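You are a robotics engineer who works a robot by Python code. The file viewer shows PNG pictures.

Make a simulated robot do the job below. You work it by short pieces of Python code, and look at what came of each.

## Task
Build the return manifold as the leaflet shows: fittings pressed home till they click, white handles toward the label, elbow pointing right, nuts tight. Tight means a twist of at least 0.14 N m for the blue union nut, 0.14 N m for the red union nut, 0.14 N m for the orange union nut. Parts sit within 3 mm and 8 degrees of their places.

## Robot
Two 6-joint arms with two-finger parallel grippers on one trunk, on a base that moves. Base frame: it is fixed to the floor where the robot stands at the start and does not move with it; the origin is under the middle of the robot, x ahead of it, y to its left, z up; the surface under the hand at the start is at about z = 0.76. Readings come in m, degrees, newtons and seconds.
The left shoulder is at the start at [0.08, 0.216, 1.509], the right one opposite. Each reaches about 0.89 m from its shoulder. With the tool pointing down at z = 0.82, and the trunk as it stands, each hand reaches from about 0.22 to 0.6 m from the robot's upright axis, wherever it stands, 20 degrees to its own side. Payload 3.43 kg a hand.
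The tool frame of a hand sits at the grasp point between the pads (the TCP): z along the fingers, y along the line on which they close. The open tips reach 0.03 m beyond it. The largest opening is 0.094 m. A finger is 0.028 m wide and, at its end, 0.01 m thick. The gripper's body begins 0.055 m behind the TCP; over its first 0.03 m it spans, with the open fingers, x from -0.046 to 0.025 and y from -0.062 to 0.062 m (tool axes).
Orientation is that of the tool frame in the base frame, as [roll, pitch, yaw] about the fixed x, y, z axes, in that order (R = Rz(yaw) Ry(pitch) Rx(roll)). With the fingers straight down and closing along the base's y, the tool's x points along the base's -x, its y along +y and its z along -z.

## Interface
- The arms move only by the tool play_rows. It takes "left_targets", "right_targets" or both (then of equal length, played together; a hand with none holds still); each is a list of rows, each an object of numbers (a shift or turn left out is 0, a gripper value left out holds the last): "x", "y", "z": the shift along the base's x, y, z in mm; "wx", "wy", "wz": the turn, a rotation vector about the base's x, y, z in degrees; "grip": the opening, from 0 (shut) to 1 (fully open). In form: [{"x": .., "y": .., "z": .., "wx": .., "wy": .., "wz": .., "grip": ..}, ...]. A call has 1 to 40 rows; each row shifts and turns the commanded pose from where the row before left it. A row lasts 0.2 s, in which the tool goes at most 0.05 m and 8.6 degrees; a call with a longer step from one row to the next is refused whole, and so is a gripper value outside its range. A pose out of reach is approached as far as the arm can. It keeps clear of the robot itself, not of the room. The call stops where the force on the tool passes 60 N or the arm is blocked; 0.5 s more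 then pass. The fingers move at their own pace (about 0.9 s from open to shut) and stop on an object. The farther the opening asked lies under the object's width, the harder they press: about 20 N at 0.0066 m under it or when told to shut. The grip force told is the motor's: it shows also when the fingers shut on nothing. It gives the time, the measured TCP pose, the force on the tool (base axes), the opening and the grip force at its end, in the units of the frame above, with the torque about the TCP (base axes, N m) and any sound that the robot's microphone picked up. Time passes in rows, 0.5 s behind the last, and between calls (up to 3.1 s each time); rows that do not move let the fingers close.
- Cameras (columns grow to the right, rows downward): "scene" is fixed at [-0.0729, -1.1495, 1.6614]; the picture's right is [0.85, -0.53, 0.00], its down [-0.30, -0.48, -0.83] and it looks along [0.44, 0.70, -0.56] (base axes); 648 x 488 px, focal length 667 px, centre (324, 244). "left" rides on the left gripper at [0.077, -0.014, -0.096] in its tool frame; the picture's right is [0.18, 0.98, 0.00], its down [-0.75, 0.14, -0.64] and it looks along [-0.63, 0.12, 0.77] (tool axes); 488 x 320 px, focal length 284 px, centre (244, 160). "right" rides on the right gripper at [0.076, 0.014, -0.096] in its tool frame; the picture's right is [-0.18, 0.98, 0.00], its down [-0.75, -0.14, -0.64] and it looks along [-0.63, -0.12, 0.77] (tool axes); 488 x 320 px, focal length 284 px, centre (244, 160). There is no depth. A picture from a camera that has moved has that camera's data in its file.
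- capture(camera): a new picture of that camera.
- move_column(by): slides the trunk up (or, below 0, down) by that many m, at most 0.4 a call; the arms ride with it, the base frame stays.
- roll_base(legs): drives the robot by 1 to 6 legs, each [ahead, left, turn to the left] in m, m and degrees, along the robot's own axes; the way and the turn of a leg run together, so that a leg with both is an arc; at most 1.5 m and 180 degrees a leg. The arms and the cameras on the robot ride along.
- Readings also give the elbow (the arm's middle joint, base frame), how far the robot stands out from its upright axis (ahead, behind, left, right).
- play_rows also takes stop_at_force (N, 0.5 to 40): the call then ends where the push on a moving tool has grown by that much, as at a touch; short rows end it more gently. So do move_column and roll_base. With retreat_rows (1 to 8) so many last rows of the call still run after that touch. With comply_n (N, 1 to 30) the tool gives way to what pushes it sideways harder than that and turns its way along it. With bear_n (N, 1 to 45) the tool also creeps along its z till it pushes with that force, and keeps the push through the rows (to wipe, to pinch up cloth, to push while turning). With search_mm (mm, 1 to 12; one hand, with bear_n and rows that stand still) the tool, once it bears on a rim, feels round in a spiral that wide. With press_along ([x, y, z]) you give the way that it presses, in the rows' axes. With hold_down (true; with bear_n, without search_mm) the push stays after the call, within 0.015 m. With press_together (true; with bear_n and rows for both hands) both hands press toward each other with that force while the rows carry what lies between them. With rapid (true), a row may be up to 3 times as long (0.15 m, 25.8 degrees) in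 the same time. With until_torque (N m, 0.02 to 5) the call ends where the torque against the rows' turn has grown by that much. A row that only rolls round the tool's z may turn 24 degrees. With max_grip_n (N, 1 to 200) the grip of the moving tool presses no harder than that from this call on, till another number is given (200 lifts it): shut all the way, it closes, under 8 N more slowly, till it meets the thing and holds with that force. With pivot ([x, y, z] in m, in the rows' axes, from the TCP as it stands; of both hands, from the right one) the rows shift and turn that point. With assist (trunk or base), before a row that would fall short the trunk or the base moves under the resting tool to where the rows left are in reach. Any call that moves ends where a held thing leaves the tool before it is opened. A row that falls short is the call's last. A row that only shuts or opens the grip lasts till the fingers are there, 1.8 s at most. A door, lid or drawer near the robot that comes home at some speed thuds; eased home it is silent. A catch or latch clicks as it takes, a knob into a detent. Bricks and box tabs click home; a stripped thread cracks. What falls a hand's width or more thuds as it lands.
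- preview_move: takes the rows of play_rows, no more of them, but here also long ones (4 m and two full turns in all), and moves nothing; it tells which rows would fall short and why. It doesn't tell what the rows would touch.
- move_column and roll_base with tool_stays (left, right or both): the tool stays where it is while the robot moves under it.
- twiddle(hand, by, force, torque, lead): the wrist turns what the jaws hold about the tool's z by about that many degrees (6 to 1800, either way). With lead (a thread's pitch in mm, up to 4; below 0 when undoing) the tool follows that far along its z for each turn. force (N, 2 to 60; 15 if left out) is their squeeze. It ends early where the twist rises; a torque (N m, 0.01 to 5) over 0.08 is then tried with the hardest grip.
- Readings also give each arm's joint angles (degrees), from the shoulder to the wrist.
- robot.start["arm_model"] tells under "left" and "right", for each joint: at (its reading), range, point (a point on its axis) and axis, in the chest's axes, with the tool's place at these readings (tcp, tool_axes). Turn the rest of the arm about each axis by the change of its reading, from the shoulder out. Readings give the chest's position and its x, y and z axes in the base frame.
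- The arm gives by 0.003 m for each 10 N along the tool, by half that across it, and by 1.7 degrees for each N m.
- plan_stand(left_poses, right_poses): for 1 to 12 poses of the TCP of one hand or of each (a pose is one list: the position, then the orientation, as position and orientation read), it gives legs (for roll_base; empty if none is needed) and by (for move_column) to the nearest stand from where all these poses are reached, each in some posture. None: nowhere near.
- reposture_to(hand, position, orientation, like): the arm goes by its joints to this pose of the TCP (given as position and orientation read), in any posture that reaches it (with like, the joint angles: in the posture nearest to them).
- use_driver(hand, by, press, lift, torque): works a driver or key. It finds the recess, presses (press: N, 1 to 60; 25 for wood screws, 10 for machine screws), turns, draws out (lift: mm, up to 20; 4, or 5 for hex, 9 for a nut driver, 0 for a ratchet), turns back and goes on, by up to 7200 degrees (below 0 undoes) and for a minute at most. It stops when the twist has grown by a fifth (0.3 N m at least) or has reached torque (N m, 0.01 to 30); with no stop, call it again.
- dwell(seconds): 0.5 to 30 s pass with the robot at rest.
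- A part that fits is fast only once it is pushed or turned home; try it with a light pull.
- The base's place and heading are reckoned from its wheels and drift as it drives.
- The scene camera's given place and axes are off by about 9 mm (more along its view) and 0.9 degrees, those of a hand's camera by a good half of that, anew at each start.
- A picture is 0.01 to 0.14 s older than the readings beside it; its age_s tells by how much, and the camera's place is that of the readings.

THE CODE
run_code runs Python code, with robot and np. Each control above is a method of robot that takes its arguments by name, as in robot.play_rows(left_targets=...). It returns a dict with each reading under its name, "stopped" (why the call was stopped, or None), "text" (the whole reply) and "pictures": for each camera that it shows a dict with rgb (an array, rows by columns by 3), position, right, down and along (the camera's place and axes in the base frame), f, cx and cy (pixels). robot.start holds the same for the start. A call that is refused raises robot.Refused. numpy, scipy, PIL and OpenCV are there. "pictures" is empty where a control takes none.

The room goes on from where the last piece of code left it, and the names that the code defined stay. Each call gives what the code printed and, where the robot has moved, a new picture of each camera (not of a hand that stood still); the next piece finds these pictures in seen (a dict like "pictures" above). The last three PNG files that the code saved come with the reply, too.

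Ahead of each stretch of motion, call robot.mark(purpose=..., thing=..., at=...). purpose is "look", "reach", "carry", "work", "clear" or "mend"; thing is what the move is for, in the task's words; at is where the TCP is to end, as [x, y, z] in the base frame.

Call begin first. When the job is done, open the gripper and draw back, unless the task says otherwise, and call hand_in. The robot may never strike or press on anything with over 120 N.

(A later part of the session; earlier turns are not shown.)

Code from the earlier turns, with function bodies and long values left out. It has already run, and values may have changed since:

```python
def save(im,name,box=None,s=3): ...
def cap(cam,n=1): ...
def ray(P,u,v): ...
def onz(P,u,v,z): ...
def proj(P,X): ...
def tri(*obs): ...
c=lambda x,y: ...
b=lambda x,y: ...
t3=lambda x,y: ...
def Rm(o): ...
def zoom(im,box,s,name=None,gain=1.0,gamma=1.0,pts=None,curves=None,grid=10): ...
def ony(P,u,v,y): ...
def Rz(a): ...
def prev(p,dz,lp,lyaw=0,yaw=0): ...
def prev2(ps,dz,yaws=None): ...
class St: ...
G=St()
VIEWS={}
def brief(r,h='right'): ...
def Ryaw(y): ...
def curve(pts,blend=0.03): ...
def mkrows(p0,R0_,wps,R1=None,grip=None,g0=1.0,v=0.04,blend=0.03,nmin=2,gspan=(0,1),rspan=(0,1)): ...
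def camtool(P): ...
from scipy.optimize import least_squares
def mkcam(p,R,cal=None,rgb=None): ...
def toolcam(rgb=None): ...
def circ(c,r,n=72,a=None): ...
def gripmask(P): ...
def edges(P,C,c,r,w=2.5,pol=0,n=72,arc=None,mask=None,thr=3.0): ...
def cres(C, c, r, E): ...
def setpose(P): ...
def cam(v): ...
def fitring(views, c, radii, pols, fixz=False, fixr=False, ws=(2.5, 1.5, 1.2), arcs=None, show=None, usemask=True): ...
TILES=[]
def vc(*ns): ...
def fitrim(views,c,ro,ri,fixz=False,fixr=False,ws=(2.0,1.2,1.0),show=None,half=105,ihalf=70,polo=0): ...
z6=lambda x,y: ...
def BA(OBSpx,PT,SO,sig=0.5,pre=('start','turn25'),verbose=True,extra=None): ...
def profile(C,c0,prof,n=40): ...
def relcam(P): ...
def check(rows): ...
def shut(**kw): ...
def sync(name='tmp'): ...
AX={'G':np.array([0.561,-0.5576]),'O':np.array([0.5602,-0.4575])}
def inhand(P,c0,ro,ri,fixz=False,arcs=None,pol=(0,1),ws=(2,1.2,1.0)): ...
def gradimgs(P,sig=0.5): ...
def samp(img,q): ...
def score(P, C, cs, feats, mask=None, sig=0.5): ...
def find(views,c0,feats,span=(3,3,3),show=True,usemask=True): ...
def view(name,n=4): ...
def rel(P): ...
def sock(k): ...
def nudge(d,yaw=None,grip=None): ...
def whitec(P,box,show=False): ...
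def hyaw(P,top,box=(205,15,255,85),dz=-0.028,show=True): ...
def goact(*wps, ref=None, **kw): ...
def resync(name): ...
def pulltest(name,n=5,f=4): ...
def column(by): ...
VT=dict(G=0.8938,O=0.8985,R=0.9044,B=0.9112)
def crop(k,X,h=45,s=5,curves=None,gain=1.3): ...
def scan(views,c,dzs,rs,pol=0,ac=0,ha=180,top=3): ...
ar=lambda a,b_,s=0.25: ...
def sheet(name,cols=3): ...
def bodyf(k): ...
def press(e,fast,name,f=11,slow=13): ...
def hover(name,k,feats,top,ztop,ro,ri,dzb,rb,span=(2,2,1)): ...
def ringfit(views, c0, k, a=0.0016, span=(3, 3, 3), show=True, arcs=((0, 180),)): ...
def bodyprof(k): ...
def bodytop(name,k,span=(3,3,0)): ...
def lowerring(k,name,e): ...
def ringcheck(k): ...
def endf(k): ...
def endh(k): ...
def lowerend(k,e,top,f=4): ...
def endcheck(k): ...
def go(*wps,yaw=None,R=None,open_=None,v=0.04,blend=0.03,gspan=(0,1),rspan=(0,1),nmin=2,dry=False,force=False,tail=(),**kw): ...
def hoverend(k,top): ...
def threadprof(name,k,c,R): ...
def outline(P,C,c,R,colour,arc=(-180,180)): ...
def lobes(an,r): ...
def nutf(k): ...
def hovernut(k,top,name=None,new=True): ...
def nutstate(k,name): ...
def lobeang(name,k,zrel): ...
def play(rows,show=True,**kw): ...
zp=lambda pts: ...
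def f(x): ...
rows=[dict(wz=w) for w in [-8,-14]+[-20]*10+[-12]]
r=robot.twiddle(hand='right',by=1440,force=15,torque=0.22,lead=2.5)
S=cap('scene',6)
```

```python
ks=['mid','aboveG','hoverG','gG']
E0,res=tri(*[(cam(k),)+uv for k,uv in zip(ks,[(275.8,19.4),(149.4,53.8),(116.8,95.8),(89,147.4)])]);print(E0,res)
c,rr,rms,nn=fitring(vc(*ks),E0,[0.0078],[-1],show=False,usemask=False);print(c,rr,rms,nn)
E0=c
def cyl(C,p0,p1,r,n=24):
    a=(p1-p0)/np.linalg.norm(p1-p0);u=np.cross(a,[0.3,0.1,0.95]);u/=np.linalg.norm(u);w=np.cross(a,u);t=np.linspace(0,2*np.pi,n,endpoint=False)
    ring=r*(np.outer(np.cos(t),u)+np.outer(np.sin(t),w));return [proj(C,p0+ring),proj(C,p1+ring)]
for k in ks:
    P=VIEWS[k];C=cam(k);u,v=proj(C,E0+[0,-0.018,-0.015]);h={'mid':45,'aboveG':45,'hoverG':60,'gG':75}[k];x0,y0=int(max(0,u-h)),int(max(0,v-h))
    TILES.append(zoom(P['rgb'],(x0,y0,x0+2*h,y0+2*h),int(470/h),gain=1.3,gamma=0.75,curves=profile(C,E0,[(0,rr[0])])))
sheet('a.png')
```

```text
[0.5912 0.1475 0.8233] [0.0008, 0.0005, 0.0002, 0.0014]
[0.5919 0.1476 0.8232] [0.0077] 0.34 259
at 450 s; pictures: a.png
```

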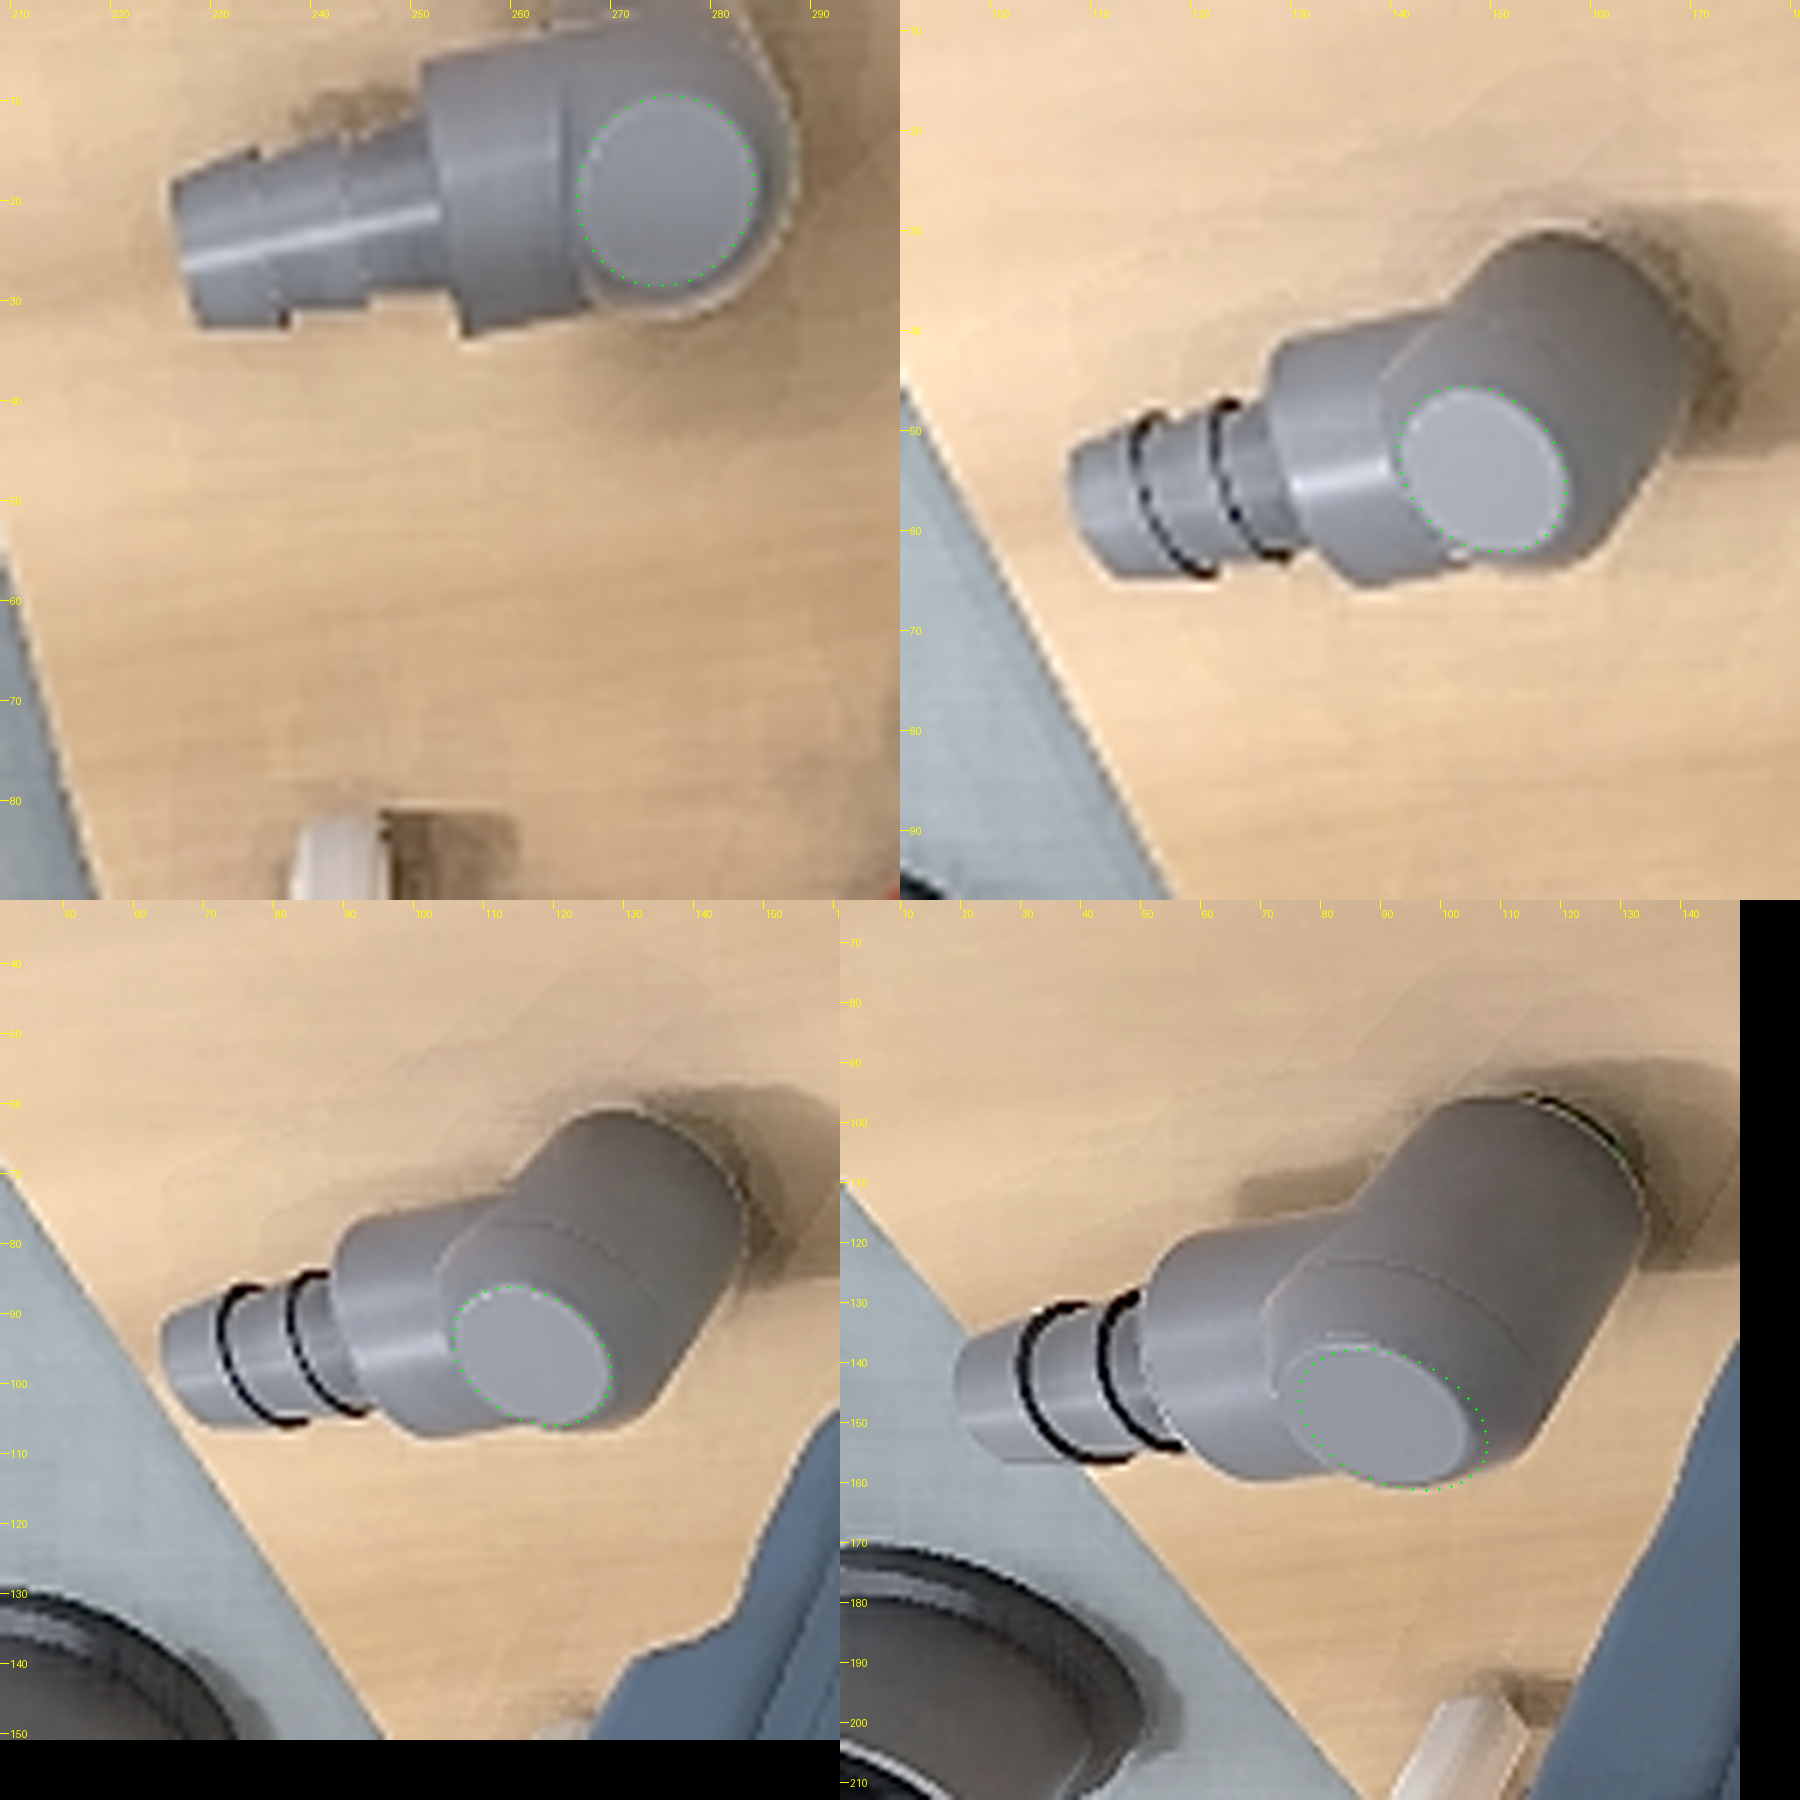

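```python
def vring(c,hd,s,dz,r,n=36):
    a=np.array([np.cos(hd),np.sin(hd),0]);u=np.array([-a[1],a[0],0]);t=np.linspace(0,2*np.pi,n,endpoint=False)
    return c+a*s+[0,0,dz]+r*(np.outer(np.cos(t),u)+np.outer(np.sin(t),[0,0,1.]))
# silhouette points of the horizontal leg and barb
sil={'mid':(209,0,10,0,0,dict(leg=[(430,62),(520,42),(470,338),(580,315)],r1=[(255,150),(290,328)],r2=[(335,135),(368,310)],tip=[(170,185),(200,326)])),
 'aboveG':(91,7,10,900,0,dict(leg=[(1300,336),(1440,310),(1380,587),(1450,572)],r1=[(1155,412),(1205,579)],r2=[(1228,398),(1280,562)],tip=[(1069,465),(1125,578)])),
 'hoverG':(41,31,7,0,900,dict(leg=[(380,1217),(480,1198),(440,1438),(500,1428)],r1=[(245,1286),(290,1426),(218,1340)],r2=[(320,1272),(358,1417),(287,1325)],tip=[(162,1345),(215,1428)]))}
from scipy.spatial import ConvexHull
def sd(poly,pts):
    h=ConvexHull(poly).equations;return (pts@h[:,:2].T+h[:,2]).max(1)
def f(x):
    hd,dz,rl,s1,s2,rb,st,rt=x;out=[]
    for k,(x0,y0,s,ox,oy,D) in sil.items():
        C=cam(k);px=lambda p:np.array([[x0+(a-ox)/s,y0+(b-oy)/s] for a,b in p])
        out+=list(sd(proj(C,np.r_[vring(E0,hd,-0.01,dz,rl),vring(E0,hd,0.03,dz,rl)]),px(D['leg'])))
        for nm,ss,r_ in(('r1',s1,rb),('r2',s2,rb),('tip',st,rt)):out+=list(sd(proj(C,vring(E0,hd,ss,dz,r_,90)),px(D[nm])))
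    return np.array(out)
s=least_squares(f,[-np.pi/2,-0.012,0.012,0.034,0.027,0.0075,0.042,0.006],x_scale=[.02]+[1e-3]*7,loss='soft_l1',f_scale=0.5);EL=s.x;print(np.degrees(s.x[0]),s.x[1:],np.round(s.fun,1))
def elbowcurves(C,c,hd):
    _,dz,rl,s1,s2,rb,st,rt=EL
    return [proj(C,vring(c,hd,s_,dz,r_)) for s_,r_ in((0.019,rl),(s1,rb),(s2,rb),(st,rt))]+profile(C,c,[(0,0.0077),(-0.0387,0.012)])
for k in ks[:3]: crop(k,E0+[0,-0.018,-0.015],h=50,s=6,curves=lambda C:elbowcurves(C,E0,EL[0]))
sheet('a.png')
rows=go([G.p[0],G.p[1],1.012],[0.615,-0.33,1.012],[0.62,-0.1,1.0],[E0[0],E0[1],0.93],[E0[0],E0[1],0.872],yaw=-90,open_=0.046,gspan=(0.3,1),rspan=(0.15,1),v=0.045,dry=True)
print(np.round([[r[k] for k in('x','y','z','wz')] for r in rows[:5]],1))
```

```text
-89.23884282497637 [-0.0135  0.0117  0.036   0.0281  0.0078  0.0439  0.0063] [-0.4 -0.5  0.3  0.4 -0.   0.2  0.1 -0.   0.2 -0.1 -0.2 -0.7  0.5  0.4 -0.   0.3 -0.2  0.1 -0.1  0.2  0.4  0.1 -0.3 -0.1  0.2 -0.8  0.2  0.2 -0.2
 -0.   0.1 -0.2]
19 rows None
[[ 0.   0.  11.2  0. ]
 [ 0.2  0.4 27.3  0. ]
 [11.9 28.4 23.4  0. ]
 [16.8 40.   0.   0.1]
 [16.5 40.1 -0.   0.3]]
at 450 s; pictures: scene, a.png
```

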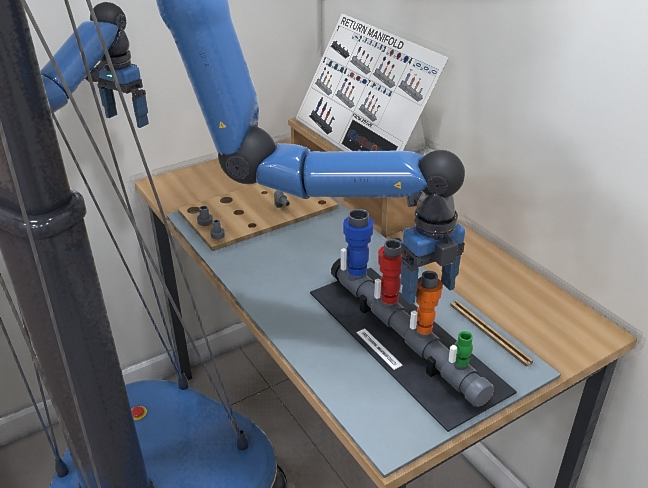

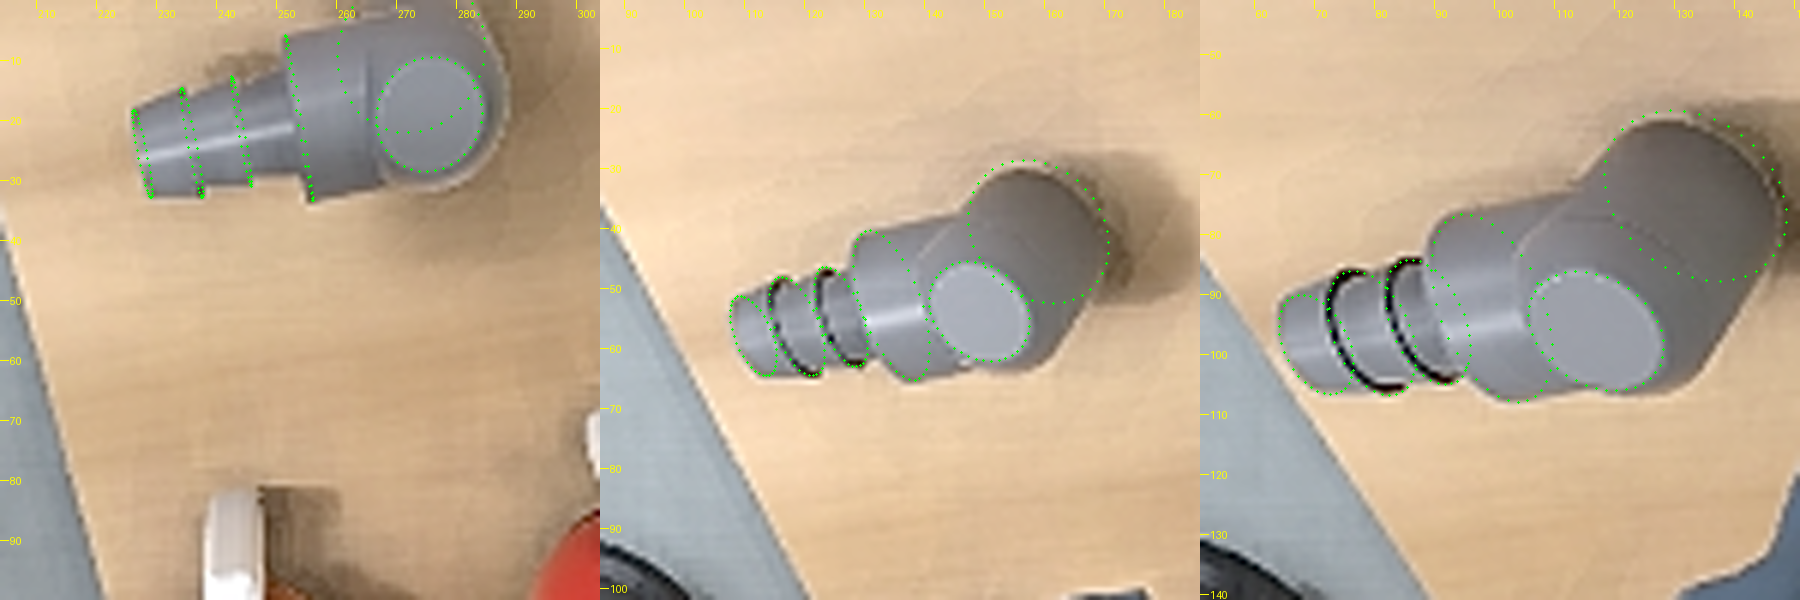

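```python
robot.mark(purpose='reach',thing='elbow',at=[float(E0[0]),float(E0[1]),0.8195])
go([G.p[0],G.p[1],1.015],[0.615,-0.33,1.015],[0.62,-0.1,1.0],[E0[0],E0[1],0.92],[E0[0],E0[1],0.8195],yaw=-89.3,open_=0.048,gspan=(0.3,1),rspan=(0.15,0.8),v=0.045,tail=(8,5,2))
P=view('gE');top=find([rel(P)],E0-P['pose0'],[(0,0.0077,0,0,180)],span=(4,4,0),show=False);print('rel',top,'pose',P['pose0'],'abs',top+P['pose0'])
zoom(P['rgb'],(165,60,325,260),5,'a.png',gain=1.4,gamma=0.75,curves=elbowcurves(rel(P)[1],top,EL[0]));
```

```text
stopped=None | clock=455.3 | position=[0.5916, 0.1474, 0.8192] | orientation=[-179.9, -0.3, 90.4] | force=[-0.4, 0.1, 0.1] | ft_torque=[0.02, 0.05, -0.01] | opening=0.0484 | grip_force=0.1 | joint angles=[-20.7, 18.1, 0.0, 51.3, 0.3, -69.4, 135.1] | right joints allow a turn about the tool's z of=[30.0, -300.0] | chest position=[0.1269, 0.0002, 1.5032]
   cmd [0.5919 0.1476 0.8195]
rel [-0.0006 -0.0013  0.0036] pose [0.5919 0.1485 0.8196] abs [0.5914 0.1472 0.8232]
at 455 s; pictures: scene, right, a.png
```

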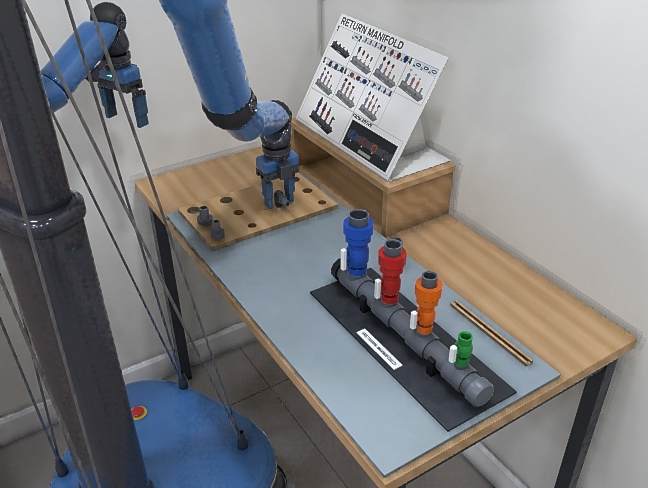

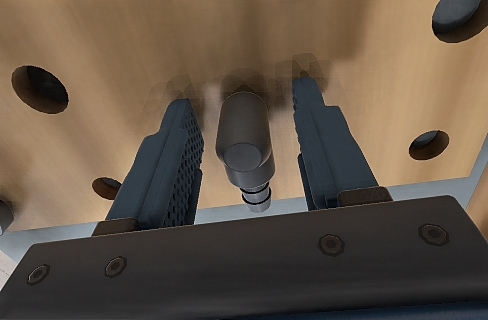

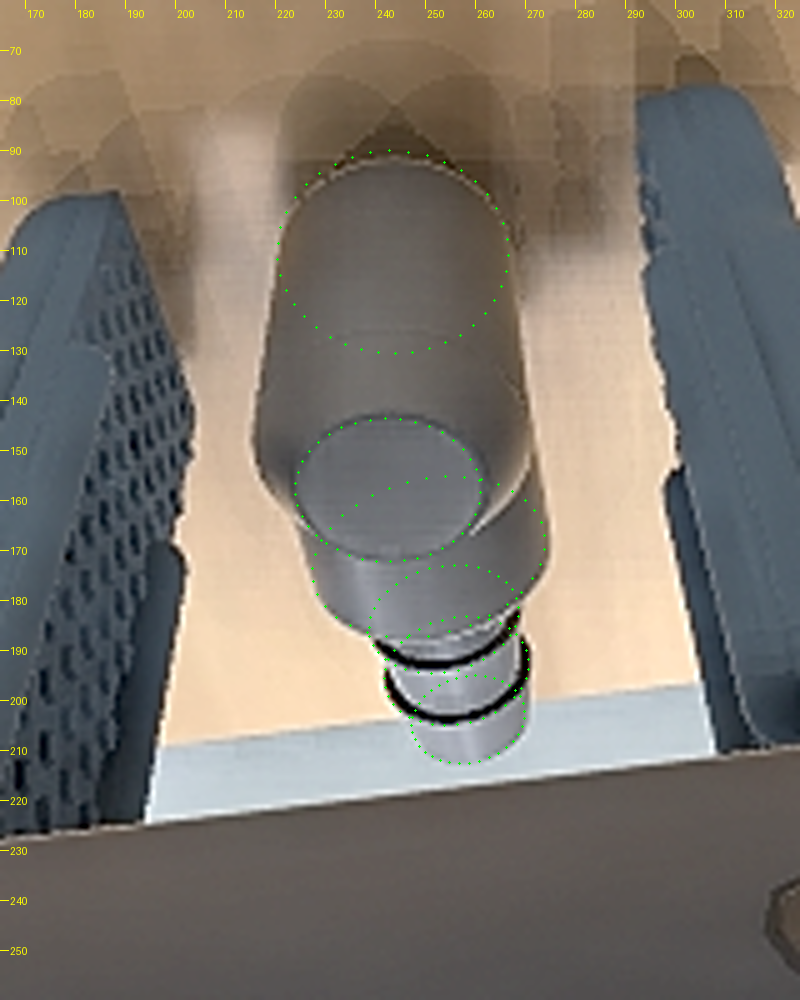

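```python
play([dict(x=-0.4,y=-0.4,grip=0.0)])
if G.last['right_grip_force']<15: shut()
P=view('gE2');top=find([rel(P)],top,[(0,0.0077,0,0,180)],span=(3,3,0),show=False);print('rel',top,'pose',P['pose0'],'abs',top+P['pose0'])
zoom(P['rgb'],(185,70,305,230),6,'a.png',gain=1.6,gamma=0.75,curves=elbowcurves(rel(P)[1],top,EL[0]));
print(VT)
```

```text
stopped=None | clock=456.5 | position=[0.5903, 0.1461, 0.8201] | orientation=[-180.0, -0.3, 90.4] | force=[0.3, 0.6, 1.6] | ft_torque=[-0.02, -0.02, 0.0] | opening=0.0232 | grip_force=20.0 | joint angles=[-20.8, 17.7, 0.0, 52.0, 0.2, -69.7, 135.1] | right joints allow a turn about the tool's z of=[30.0, -300.0] | chest position=[0.1268, 0.0002, 1.5032]
   cmd [0.5915 0.1472 0.8195]
rel [0.0004 0.0001 0.0036] pose [0.5906 0.147  0.8202] abs [0.591  0.1471 0.8238]
{'G': 0.8938, 'O': 0.8985, 'R': 0.9044, 'B': 0.9112}
at 457 s; pictures: scene, right, a.png
```

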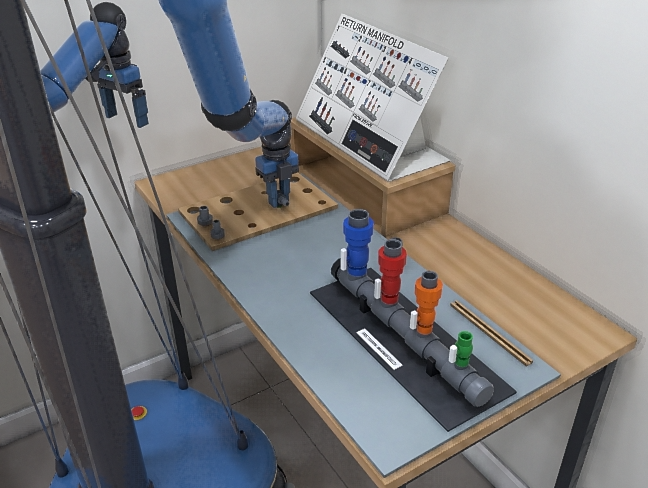

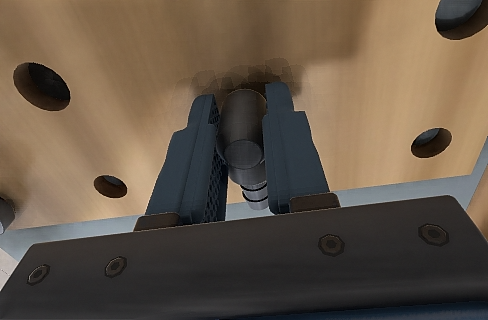

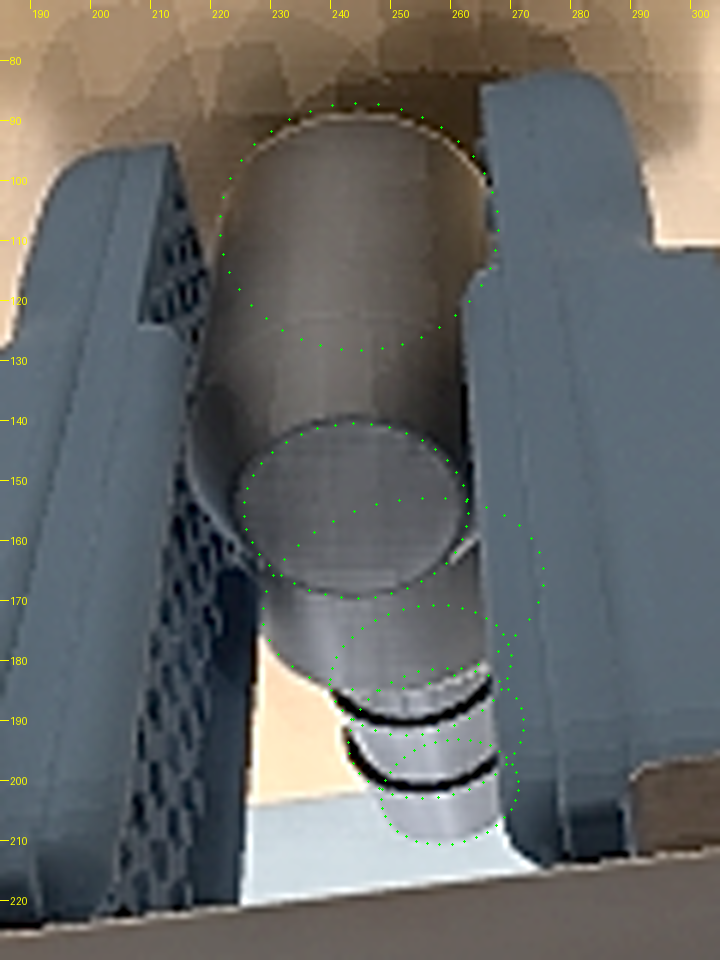

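```python
robot.mark(purpose='carry',thing='elbow',at=[0.561,-0.5576,0.929])
t=AX['G']-[0.0002,0.0003]
go([G.p[0],G.p[1],0.88],[0.648,-0.04,0.985],[0.648,-0.47,0.985],[t[0],t[1],0.99],[t[0],t[1],0.949],yaw=-89.3,v=0.04,tail=(4,2,1))
P=view('overE');C=cam('overE');top=find([rel(P)],top,[(0,0.0077,0,0,180)],span=(3,3,0),show=False);print('rel',top,'pose',P['pose0'],'abs',top+P['pose0'],'err',AX['G']-top[:2]-P['pose0'][:2])
zoom(P['rgb'],(185,30,305,230),5,'a.png',gain=1.4,gamma=0.75,curves=elbowcurves(rel(P)[1],top,EL[0])+profile(C,np.r_[AX['G'],VT['G']],[(0,0.012),(0,0.0097)])+profile(rel(P)[1],top,[(-0.0527,0.008)]));
```

```text
stopped=None | clock=462.1 | position=[0.5607, -0.5586, 0.949] | orientation=[180.0, 0.0, 90.4] | force=[-0.5, 0.2, -0.4] | ft_torque=[-0.01, 0.05, 0.03] | opening=0.0232 | grip_force=19.7 | joint angles=[80.5, 20.3, 0.0, 72.2, -0.1, -92.5, 33.9] | right joints allow a turn about the tool's z of=[130.0, -200.0] | chest position=[0.1268, -0.0002, 1.5032]
   cmd [ 0.5608 -0.5579  0.949 ]
rel [0.0002 0.0007 0.0036] pose [ 0.5609 -0.5588  0.9494] abs [ 0.5611 -0.5581  0.9531] err [-0.0001  0.0005]
at 462 s; pictures: scene, right, a.png
```

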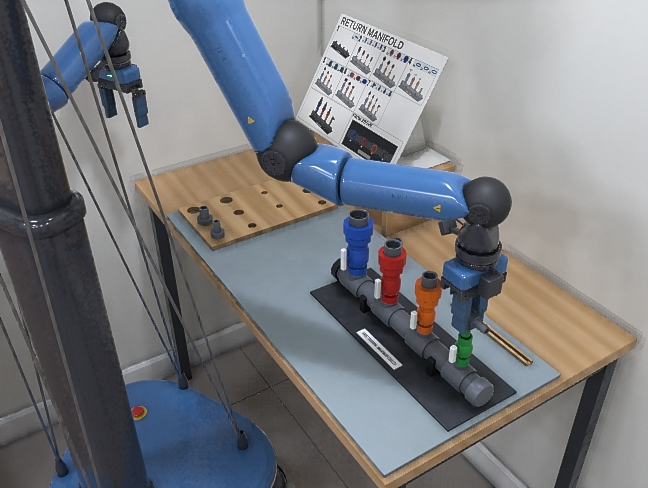

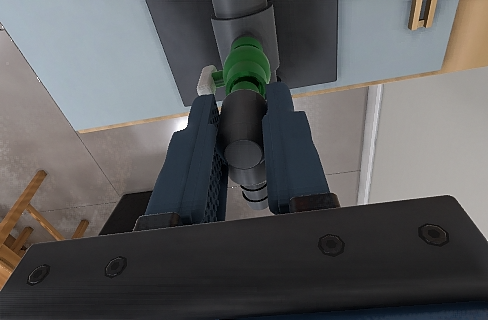

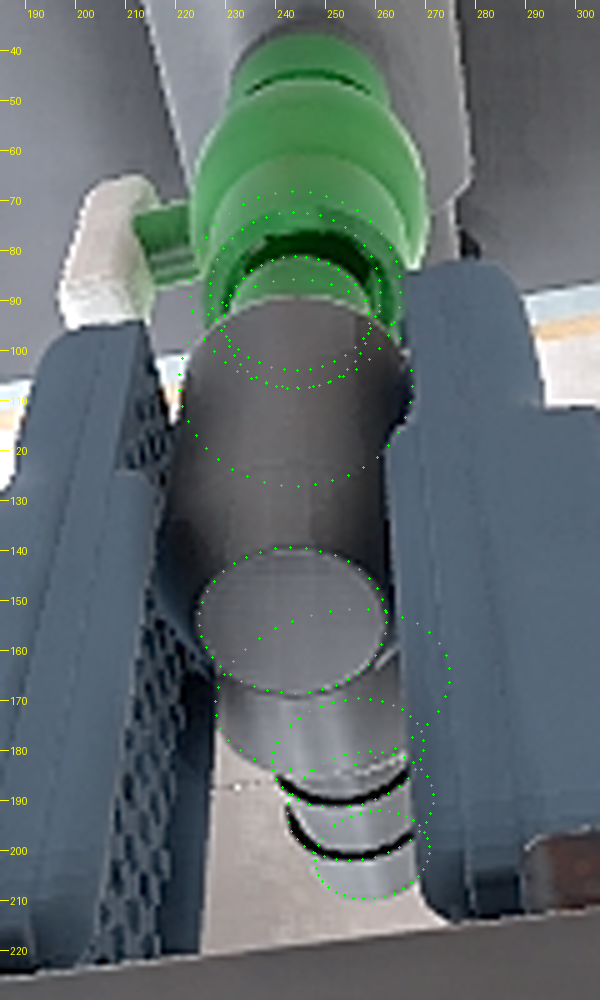

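```python
P=view('overE',8);C=cam('overE')
X=find([(P,C)],np.r_[AX['G'],VT['G']],[(0,0.012,0,180,85),(0,0.0097,1,180,85)],span=(2,2,0),usemask=False,show=False);print(X,P['pose0'])
Y=find([rel(P)],top+[0,0,-0.0527],[(0,0.0079,-1,180,70)],span=(2,2,0),usemask=False,show=False);print(Y,'err',X[:2]-Y[:2]-P['pose0'][:2])
TILES.append(zoom(P['rgb'],(215,55,275,110),15,gain=1.5,gamma=0.75))
TILES.append(zoom(P['rgb'],(215,55,275,110),15,gain=1.5,gamma=0.75,curves=profile(C,X,[(0,0.012),(0,0.0097)])+profile(rel(P)[1],Y,[(0,0.0079)])));sheet('a.png')
S=cap('scene',6);zoom(S['rgb'],(435,290,505,375),10,'b.png',gain=1.4,gamma=0.8);
```

```text
[ 0.5621 -0.5595  0.8938] [ 0.5609 -0.5588  0.9494]
[ 0.0006  0.0009 -0.0491] err [ 0.0006 -0.0016]
at 462 s; pictures: a.png, b.png
```

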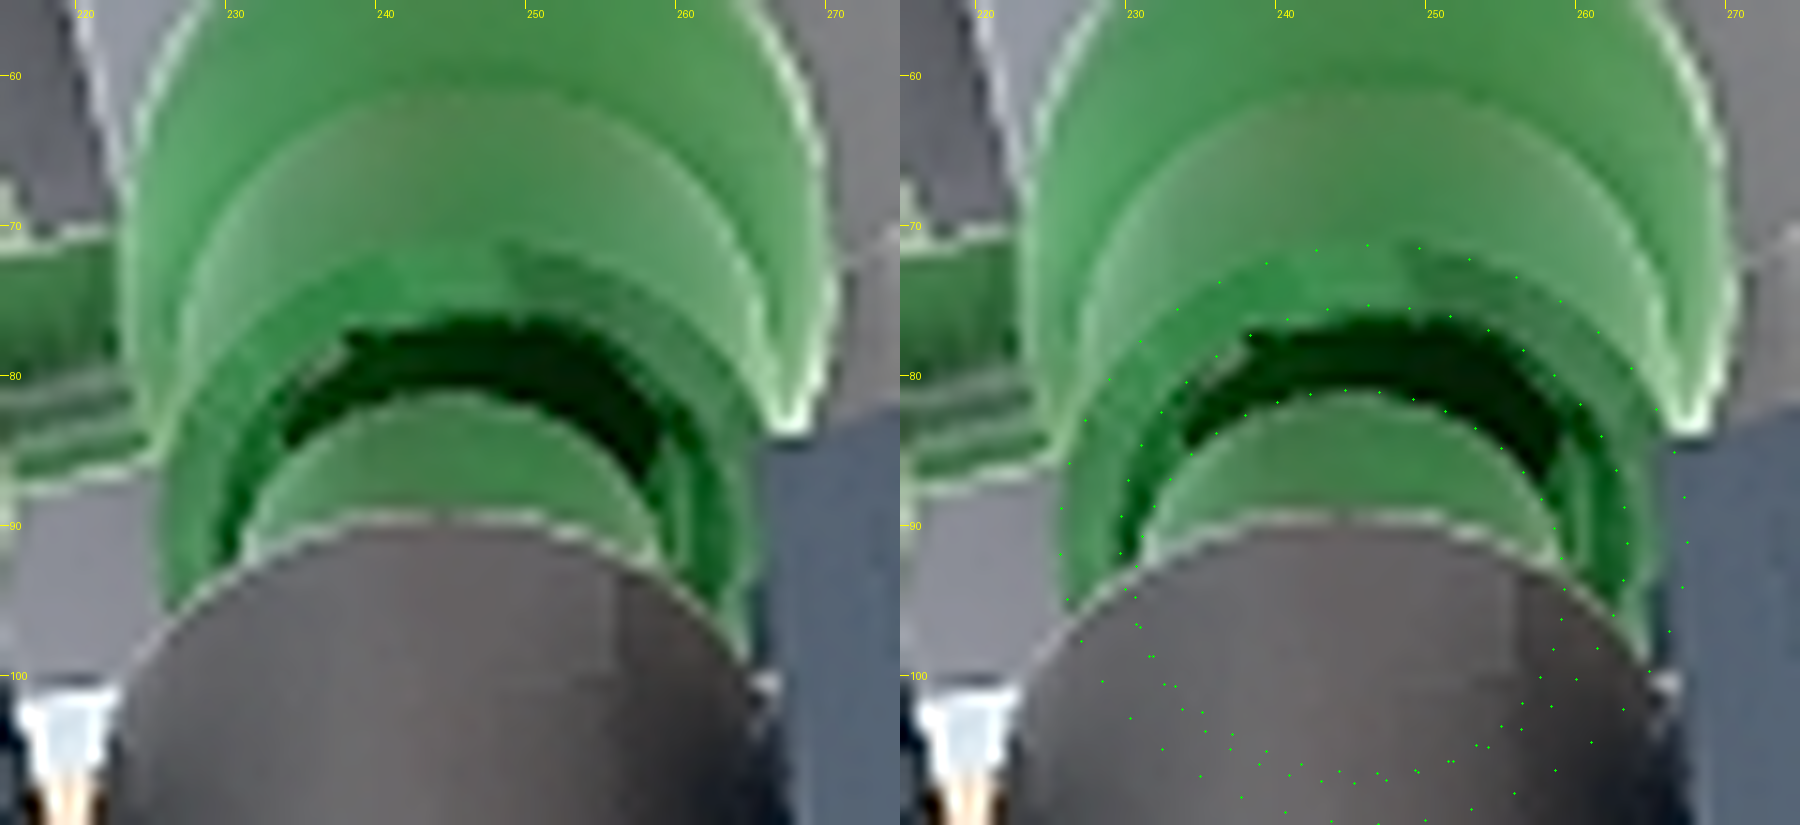

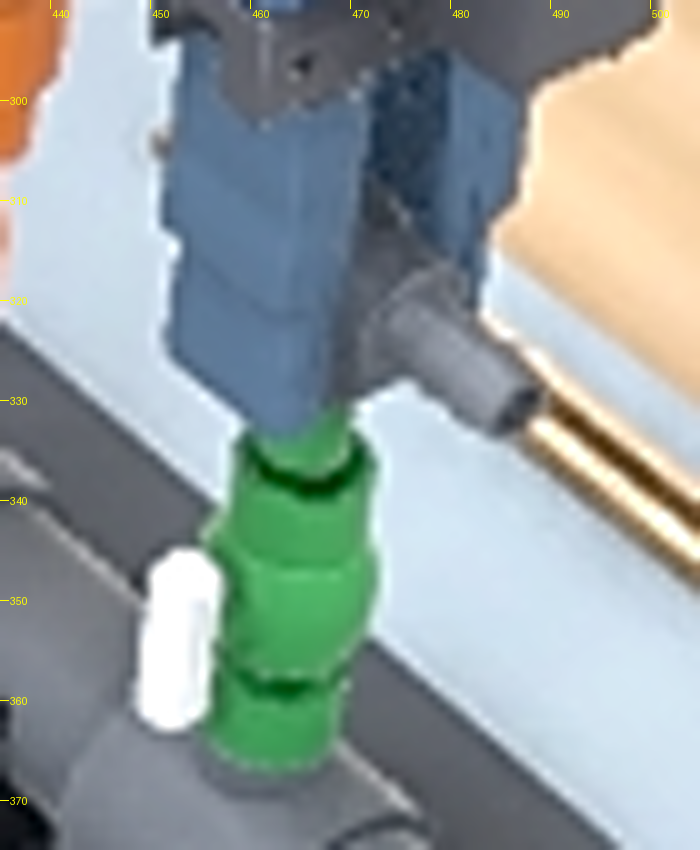

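```python
vs=[]
for k,P_ in VIEWS.items():
    if 'pose0' not in P_ or k in('start','turn25','stand','tmp'):continue
    if list(VIEWS).index(k)<list(VIEWS).index('twPG'):continue
    C_=cam(k);d=np.r_[AX['G'],VT['G']]-C_['position']
    if d@C_['along']<0.02:continue
    u,v=proj(C_,np.r_[AX['G'],VT['G']])
    if 20<u<468 and 15<v<200 and not gripmask(P_)[int(v),int(u)] and np.linalg.norm(d)<0.3:vs.append(k)
print(vs)
for k in vs:
    X_=find(vc(k),np.r_[AX['G'],VT['G']],[(0,0.012,0,0,180),(0,0.0097,1,0,180)],span=(3,3,0),show=False);d=X_-cam(k)['position'];print(k,X_,np.round(d[:2]/-d[2],2))
X3=find(vc(*vs),np.r_[AX['G'],VT['G']],[(0,0.012,0,0,180),(0,0.0097,1,0,180)],span=(3,3,3),show=False);print(X3)
for k in vs[-12:]:crop(k,X3,h=30,s=5,curves=lambda C:profile(C,X3,[(0,0.012),(0,0.0097)]))
sheet('a.png')
```

```text
['twPG', 'overPO', 'inPO', 'inPO2', 'pullPO', 'overbO', 'inbO', 'pullbO', 'overrO', 'inrO', 'relrO', 'overeO', 'ineO', 'releO', 'onO2', 'overE']
twPG [ 0.5615 -0.5574  0.8938] [ 0.66 -0.14]
overPO [ 0.562  -0.5593  0.8938] [ 0.54 -0.87]
inPO [ 0.5621 -0.5599  0.8938] [ 0.62 -1.  ]
inPO2 [ 0.5626 -0.5604  0.8938] [ 0.63 -1.01]
pullPO [ 0.5626 -0.5604  0.8938] [ 0.62 -1.01]
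overbO [ 0.5621 -0.5586  0.8938] [ 0.46 -0.72]
inbO [ 0.5625 -0.5588  0.8938] [ 0.54 -0.83]
pullbO [ 0.5625 -0.5588  0.8938] [ 0.54 -0.83]
overrO [ 0.5626 -0.5599  0.8938] [-0.08 -1.  ]
inrO [ 0.5616 -0.5603  0.8938] [-0.09 -1.11]
relrO [ 0.5616 -0.5603  0.8938] [-0.09 -1.12]
overeO [ 0.5617 -0.5597  0.8938] [-0.07 -0.98]
ineO [ 0.5625 -0.5599  0.8938] [-0.08 -1.03]
releO [ 0.5624 -0.5599  0.8938] [-0.09 -1.03]
onO2 [ 0.5618 -0.5582  0.8938] [ 0.44 -0.45]
overE [ 0.562  -0.5595  0.8938] [-0.09 -0.49]
[ 0.562  -0.5593  0.8945]
at 462 s; pictures: a.png
```

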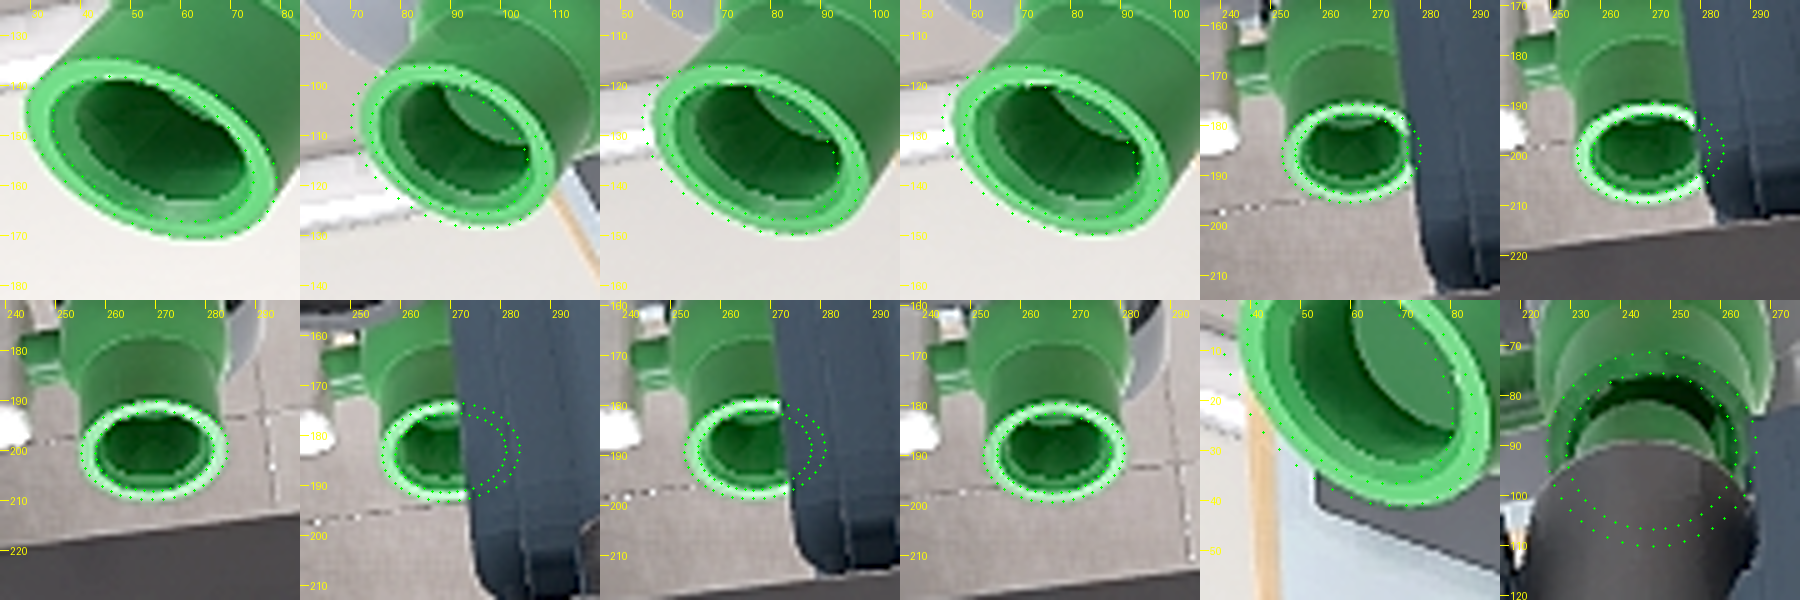

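```python
rows=[dict(x=0.6,y=-1.0,z=-2),dict(z=-2),dict(z=-2)]+[dict(z=-2.5)]*3+[dict(z=-1.0)]*9
r=play(rows,stop_at_force=2.5);P=resync('inE');C=cam('inE')
top=find([rel(P)],top,[(0,0.0077,0,0,180)],span=(2,2,0),show=False);print('rel',top,'abs',top+P['pose0'],'leg bottom',top[2]+P['pose0'][2]-0.0387,r.get('heard'))
zoom(P['rgb'],(185,30,305,230),5,'a.png',gain=1.4,gamma=0.75,curves=elbowcurves(rel(P)[1],top,EL[0]))
S=cap('scene',6);zoom(S['rgb'],(435,290,505,375),10,'b.png',gain=1.4,gamma=0.8);
```

```text
stopped=stopped in row 5 (right hand): the force on the tool changed by as much as was asked; the commanded pose now lies on the row's line, as far along as the tool got | clock=463.6 | position=[0.56, -0.5594, 0.9412] | orientation=[180.0, 0.0, 90.4] | force=[-1.2, 0.6, -0.5] | ft_torque=[0.04, -0.01, 0.03] | opening=0.0232 | grip_force=20.2 | joint angles=[80.5, 20.6, 0.0, 70.7, -0.1, -91.1, 33.9] | right joints allow a turn about the tool's z of=[130.0, -200.0] | chest position=[0.1269, 0.0, 1.5032] | stopped in row 5 (right hand)=the force on the tool changed by as much as was asked; the commanded pose now lies on the row's line, as far along as the tool got
   cmd [ 0.5614 -0.5589  0.9265]
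rel [0.0002 0.0007 0.0036] abs [ 0.5613 -0.5575  0.9456] leg bottom 0.906853594621396 None
at 464 s; pictures: scene, right, a.png, b.png
```

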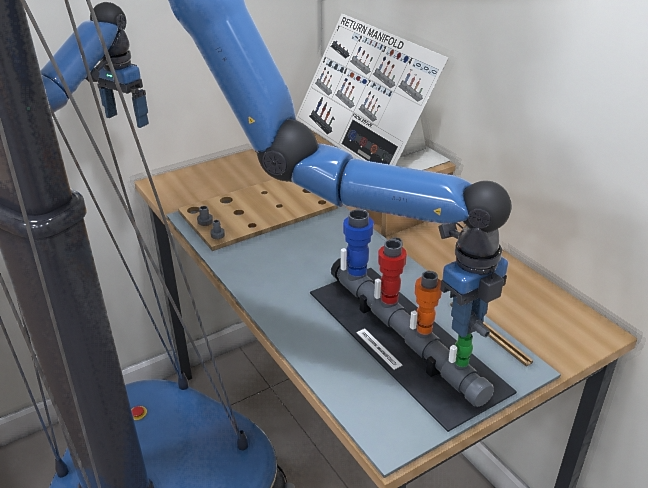

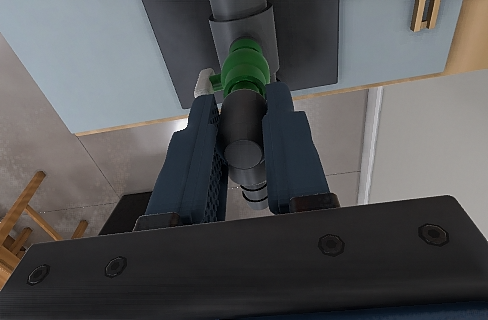

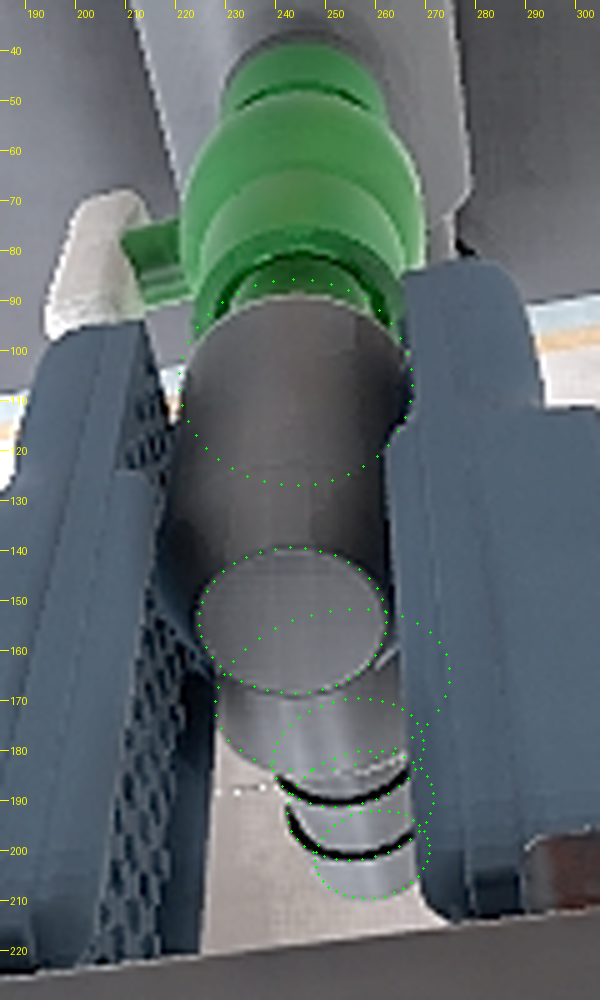

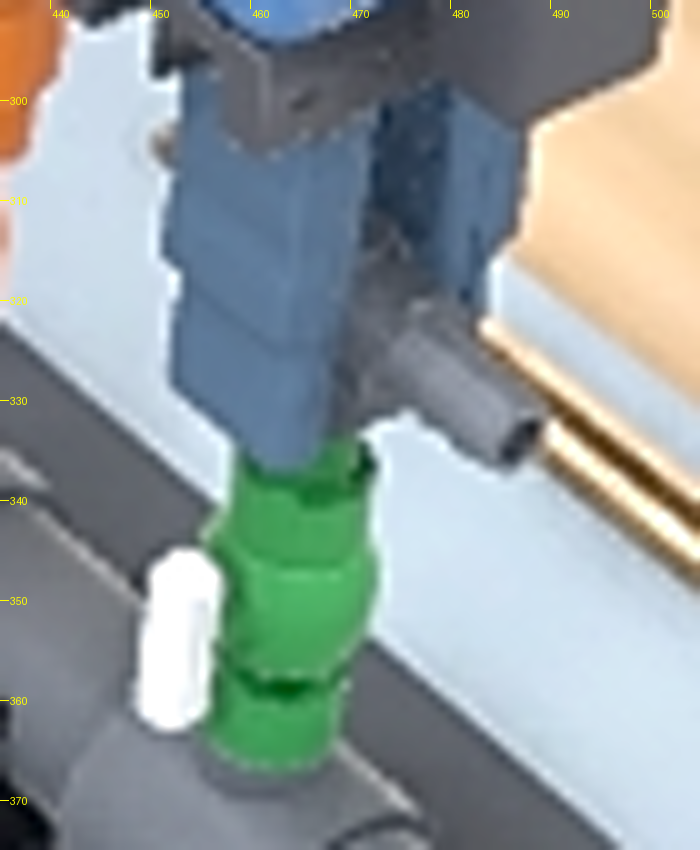

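```python
P=view('inE',8);C=cam('inE')
X=find([(P,C)],[0.5617,-0.558,0.8945],[(0,0.0118,0,180,85),(0,0.0097,1,180,85)],span=(2,2,0),usemask=False,show=False);print(X,P['pose0'],G.p)
Y2=find([rel(P)],Y,[(0,0.0079,-1,180,70)],span=(1,1,0),usemask=False,show=False);print(Y2,'err',X[:2]-Y2[:2]-P['pose0'][:2],X[:2]-Y[:2]-P['pose0'][:2])
TILES.append(zoom(P['rgb'],(215,55,275,110),15,gain=1.6,gamma=0.7))
TILES.append(zoom(P['rgb'],(215,55,275,110),15,gain=1.6,gamma=0.7,curves=profile(C,X,[(0,0.0118),(0,0.0097)])+profile(rel(P)[1],Y,[(0,0.0079)])));sheet('a.png')
```

```text
[ 0.5617 -0.5577  0.8945] [ 0.561  -0.5583  0.9419] [ 0.5614 -0.5589  0.9409]
[ 0.0006  0.0005 -0.0491] err [0. 0.] [ 0.     -0.0004]
at 464 s; pictures: a.png
```

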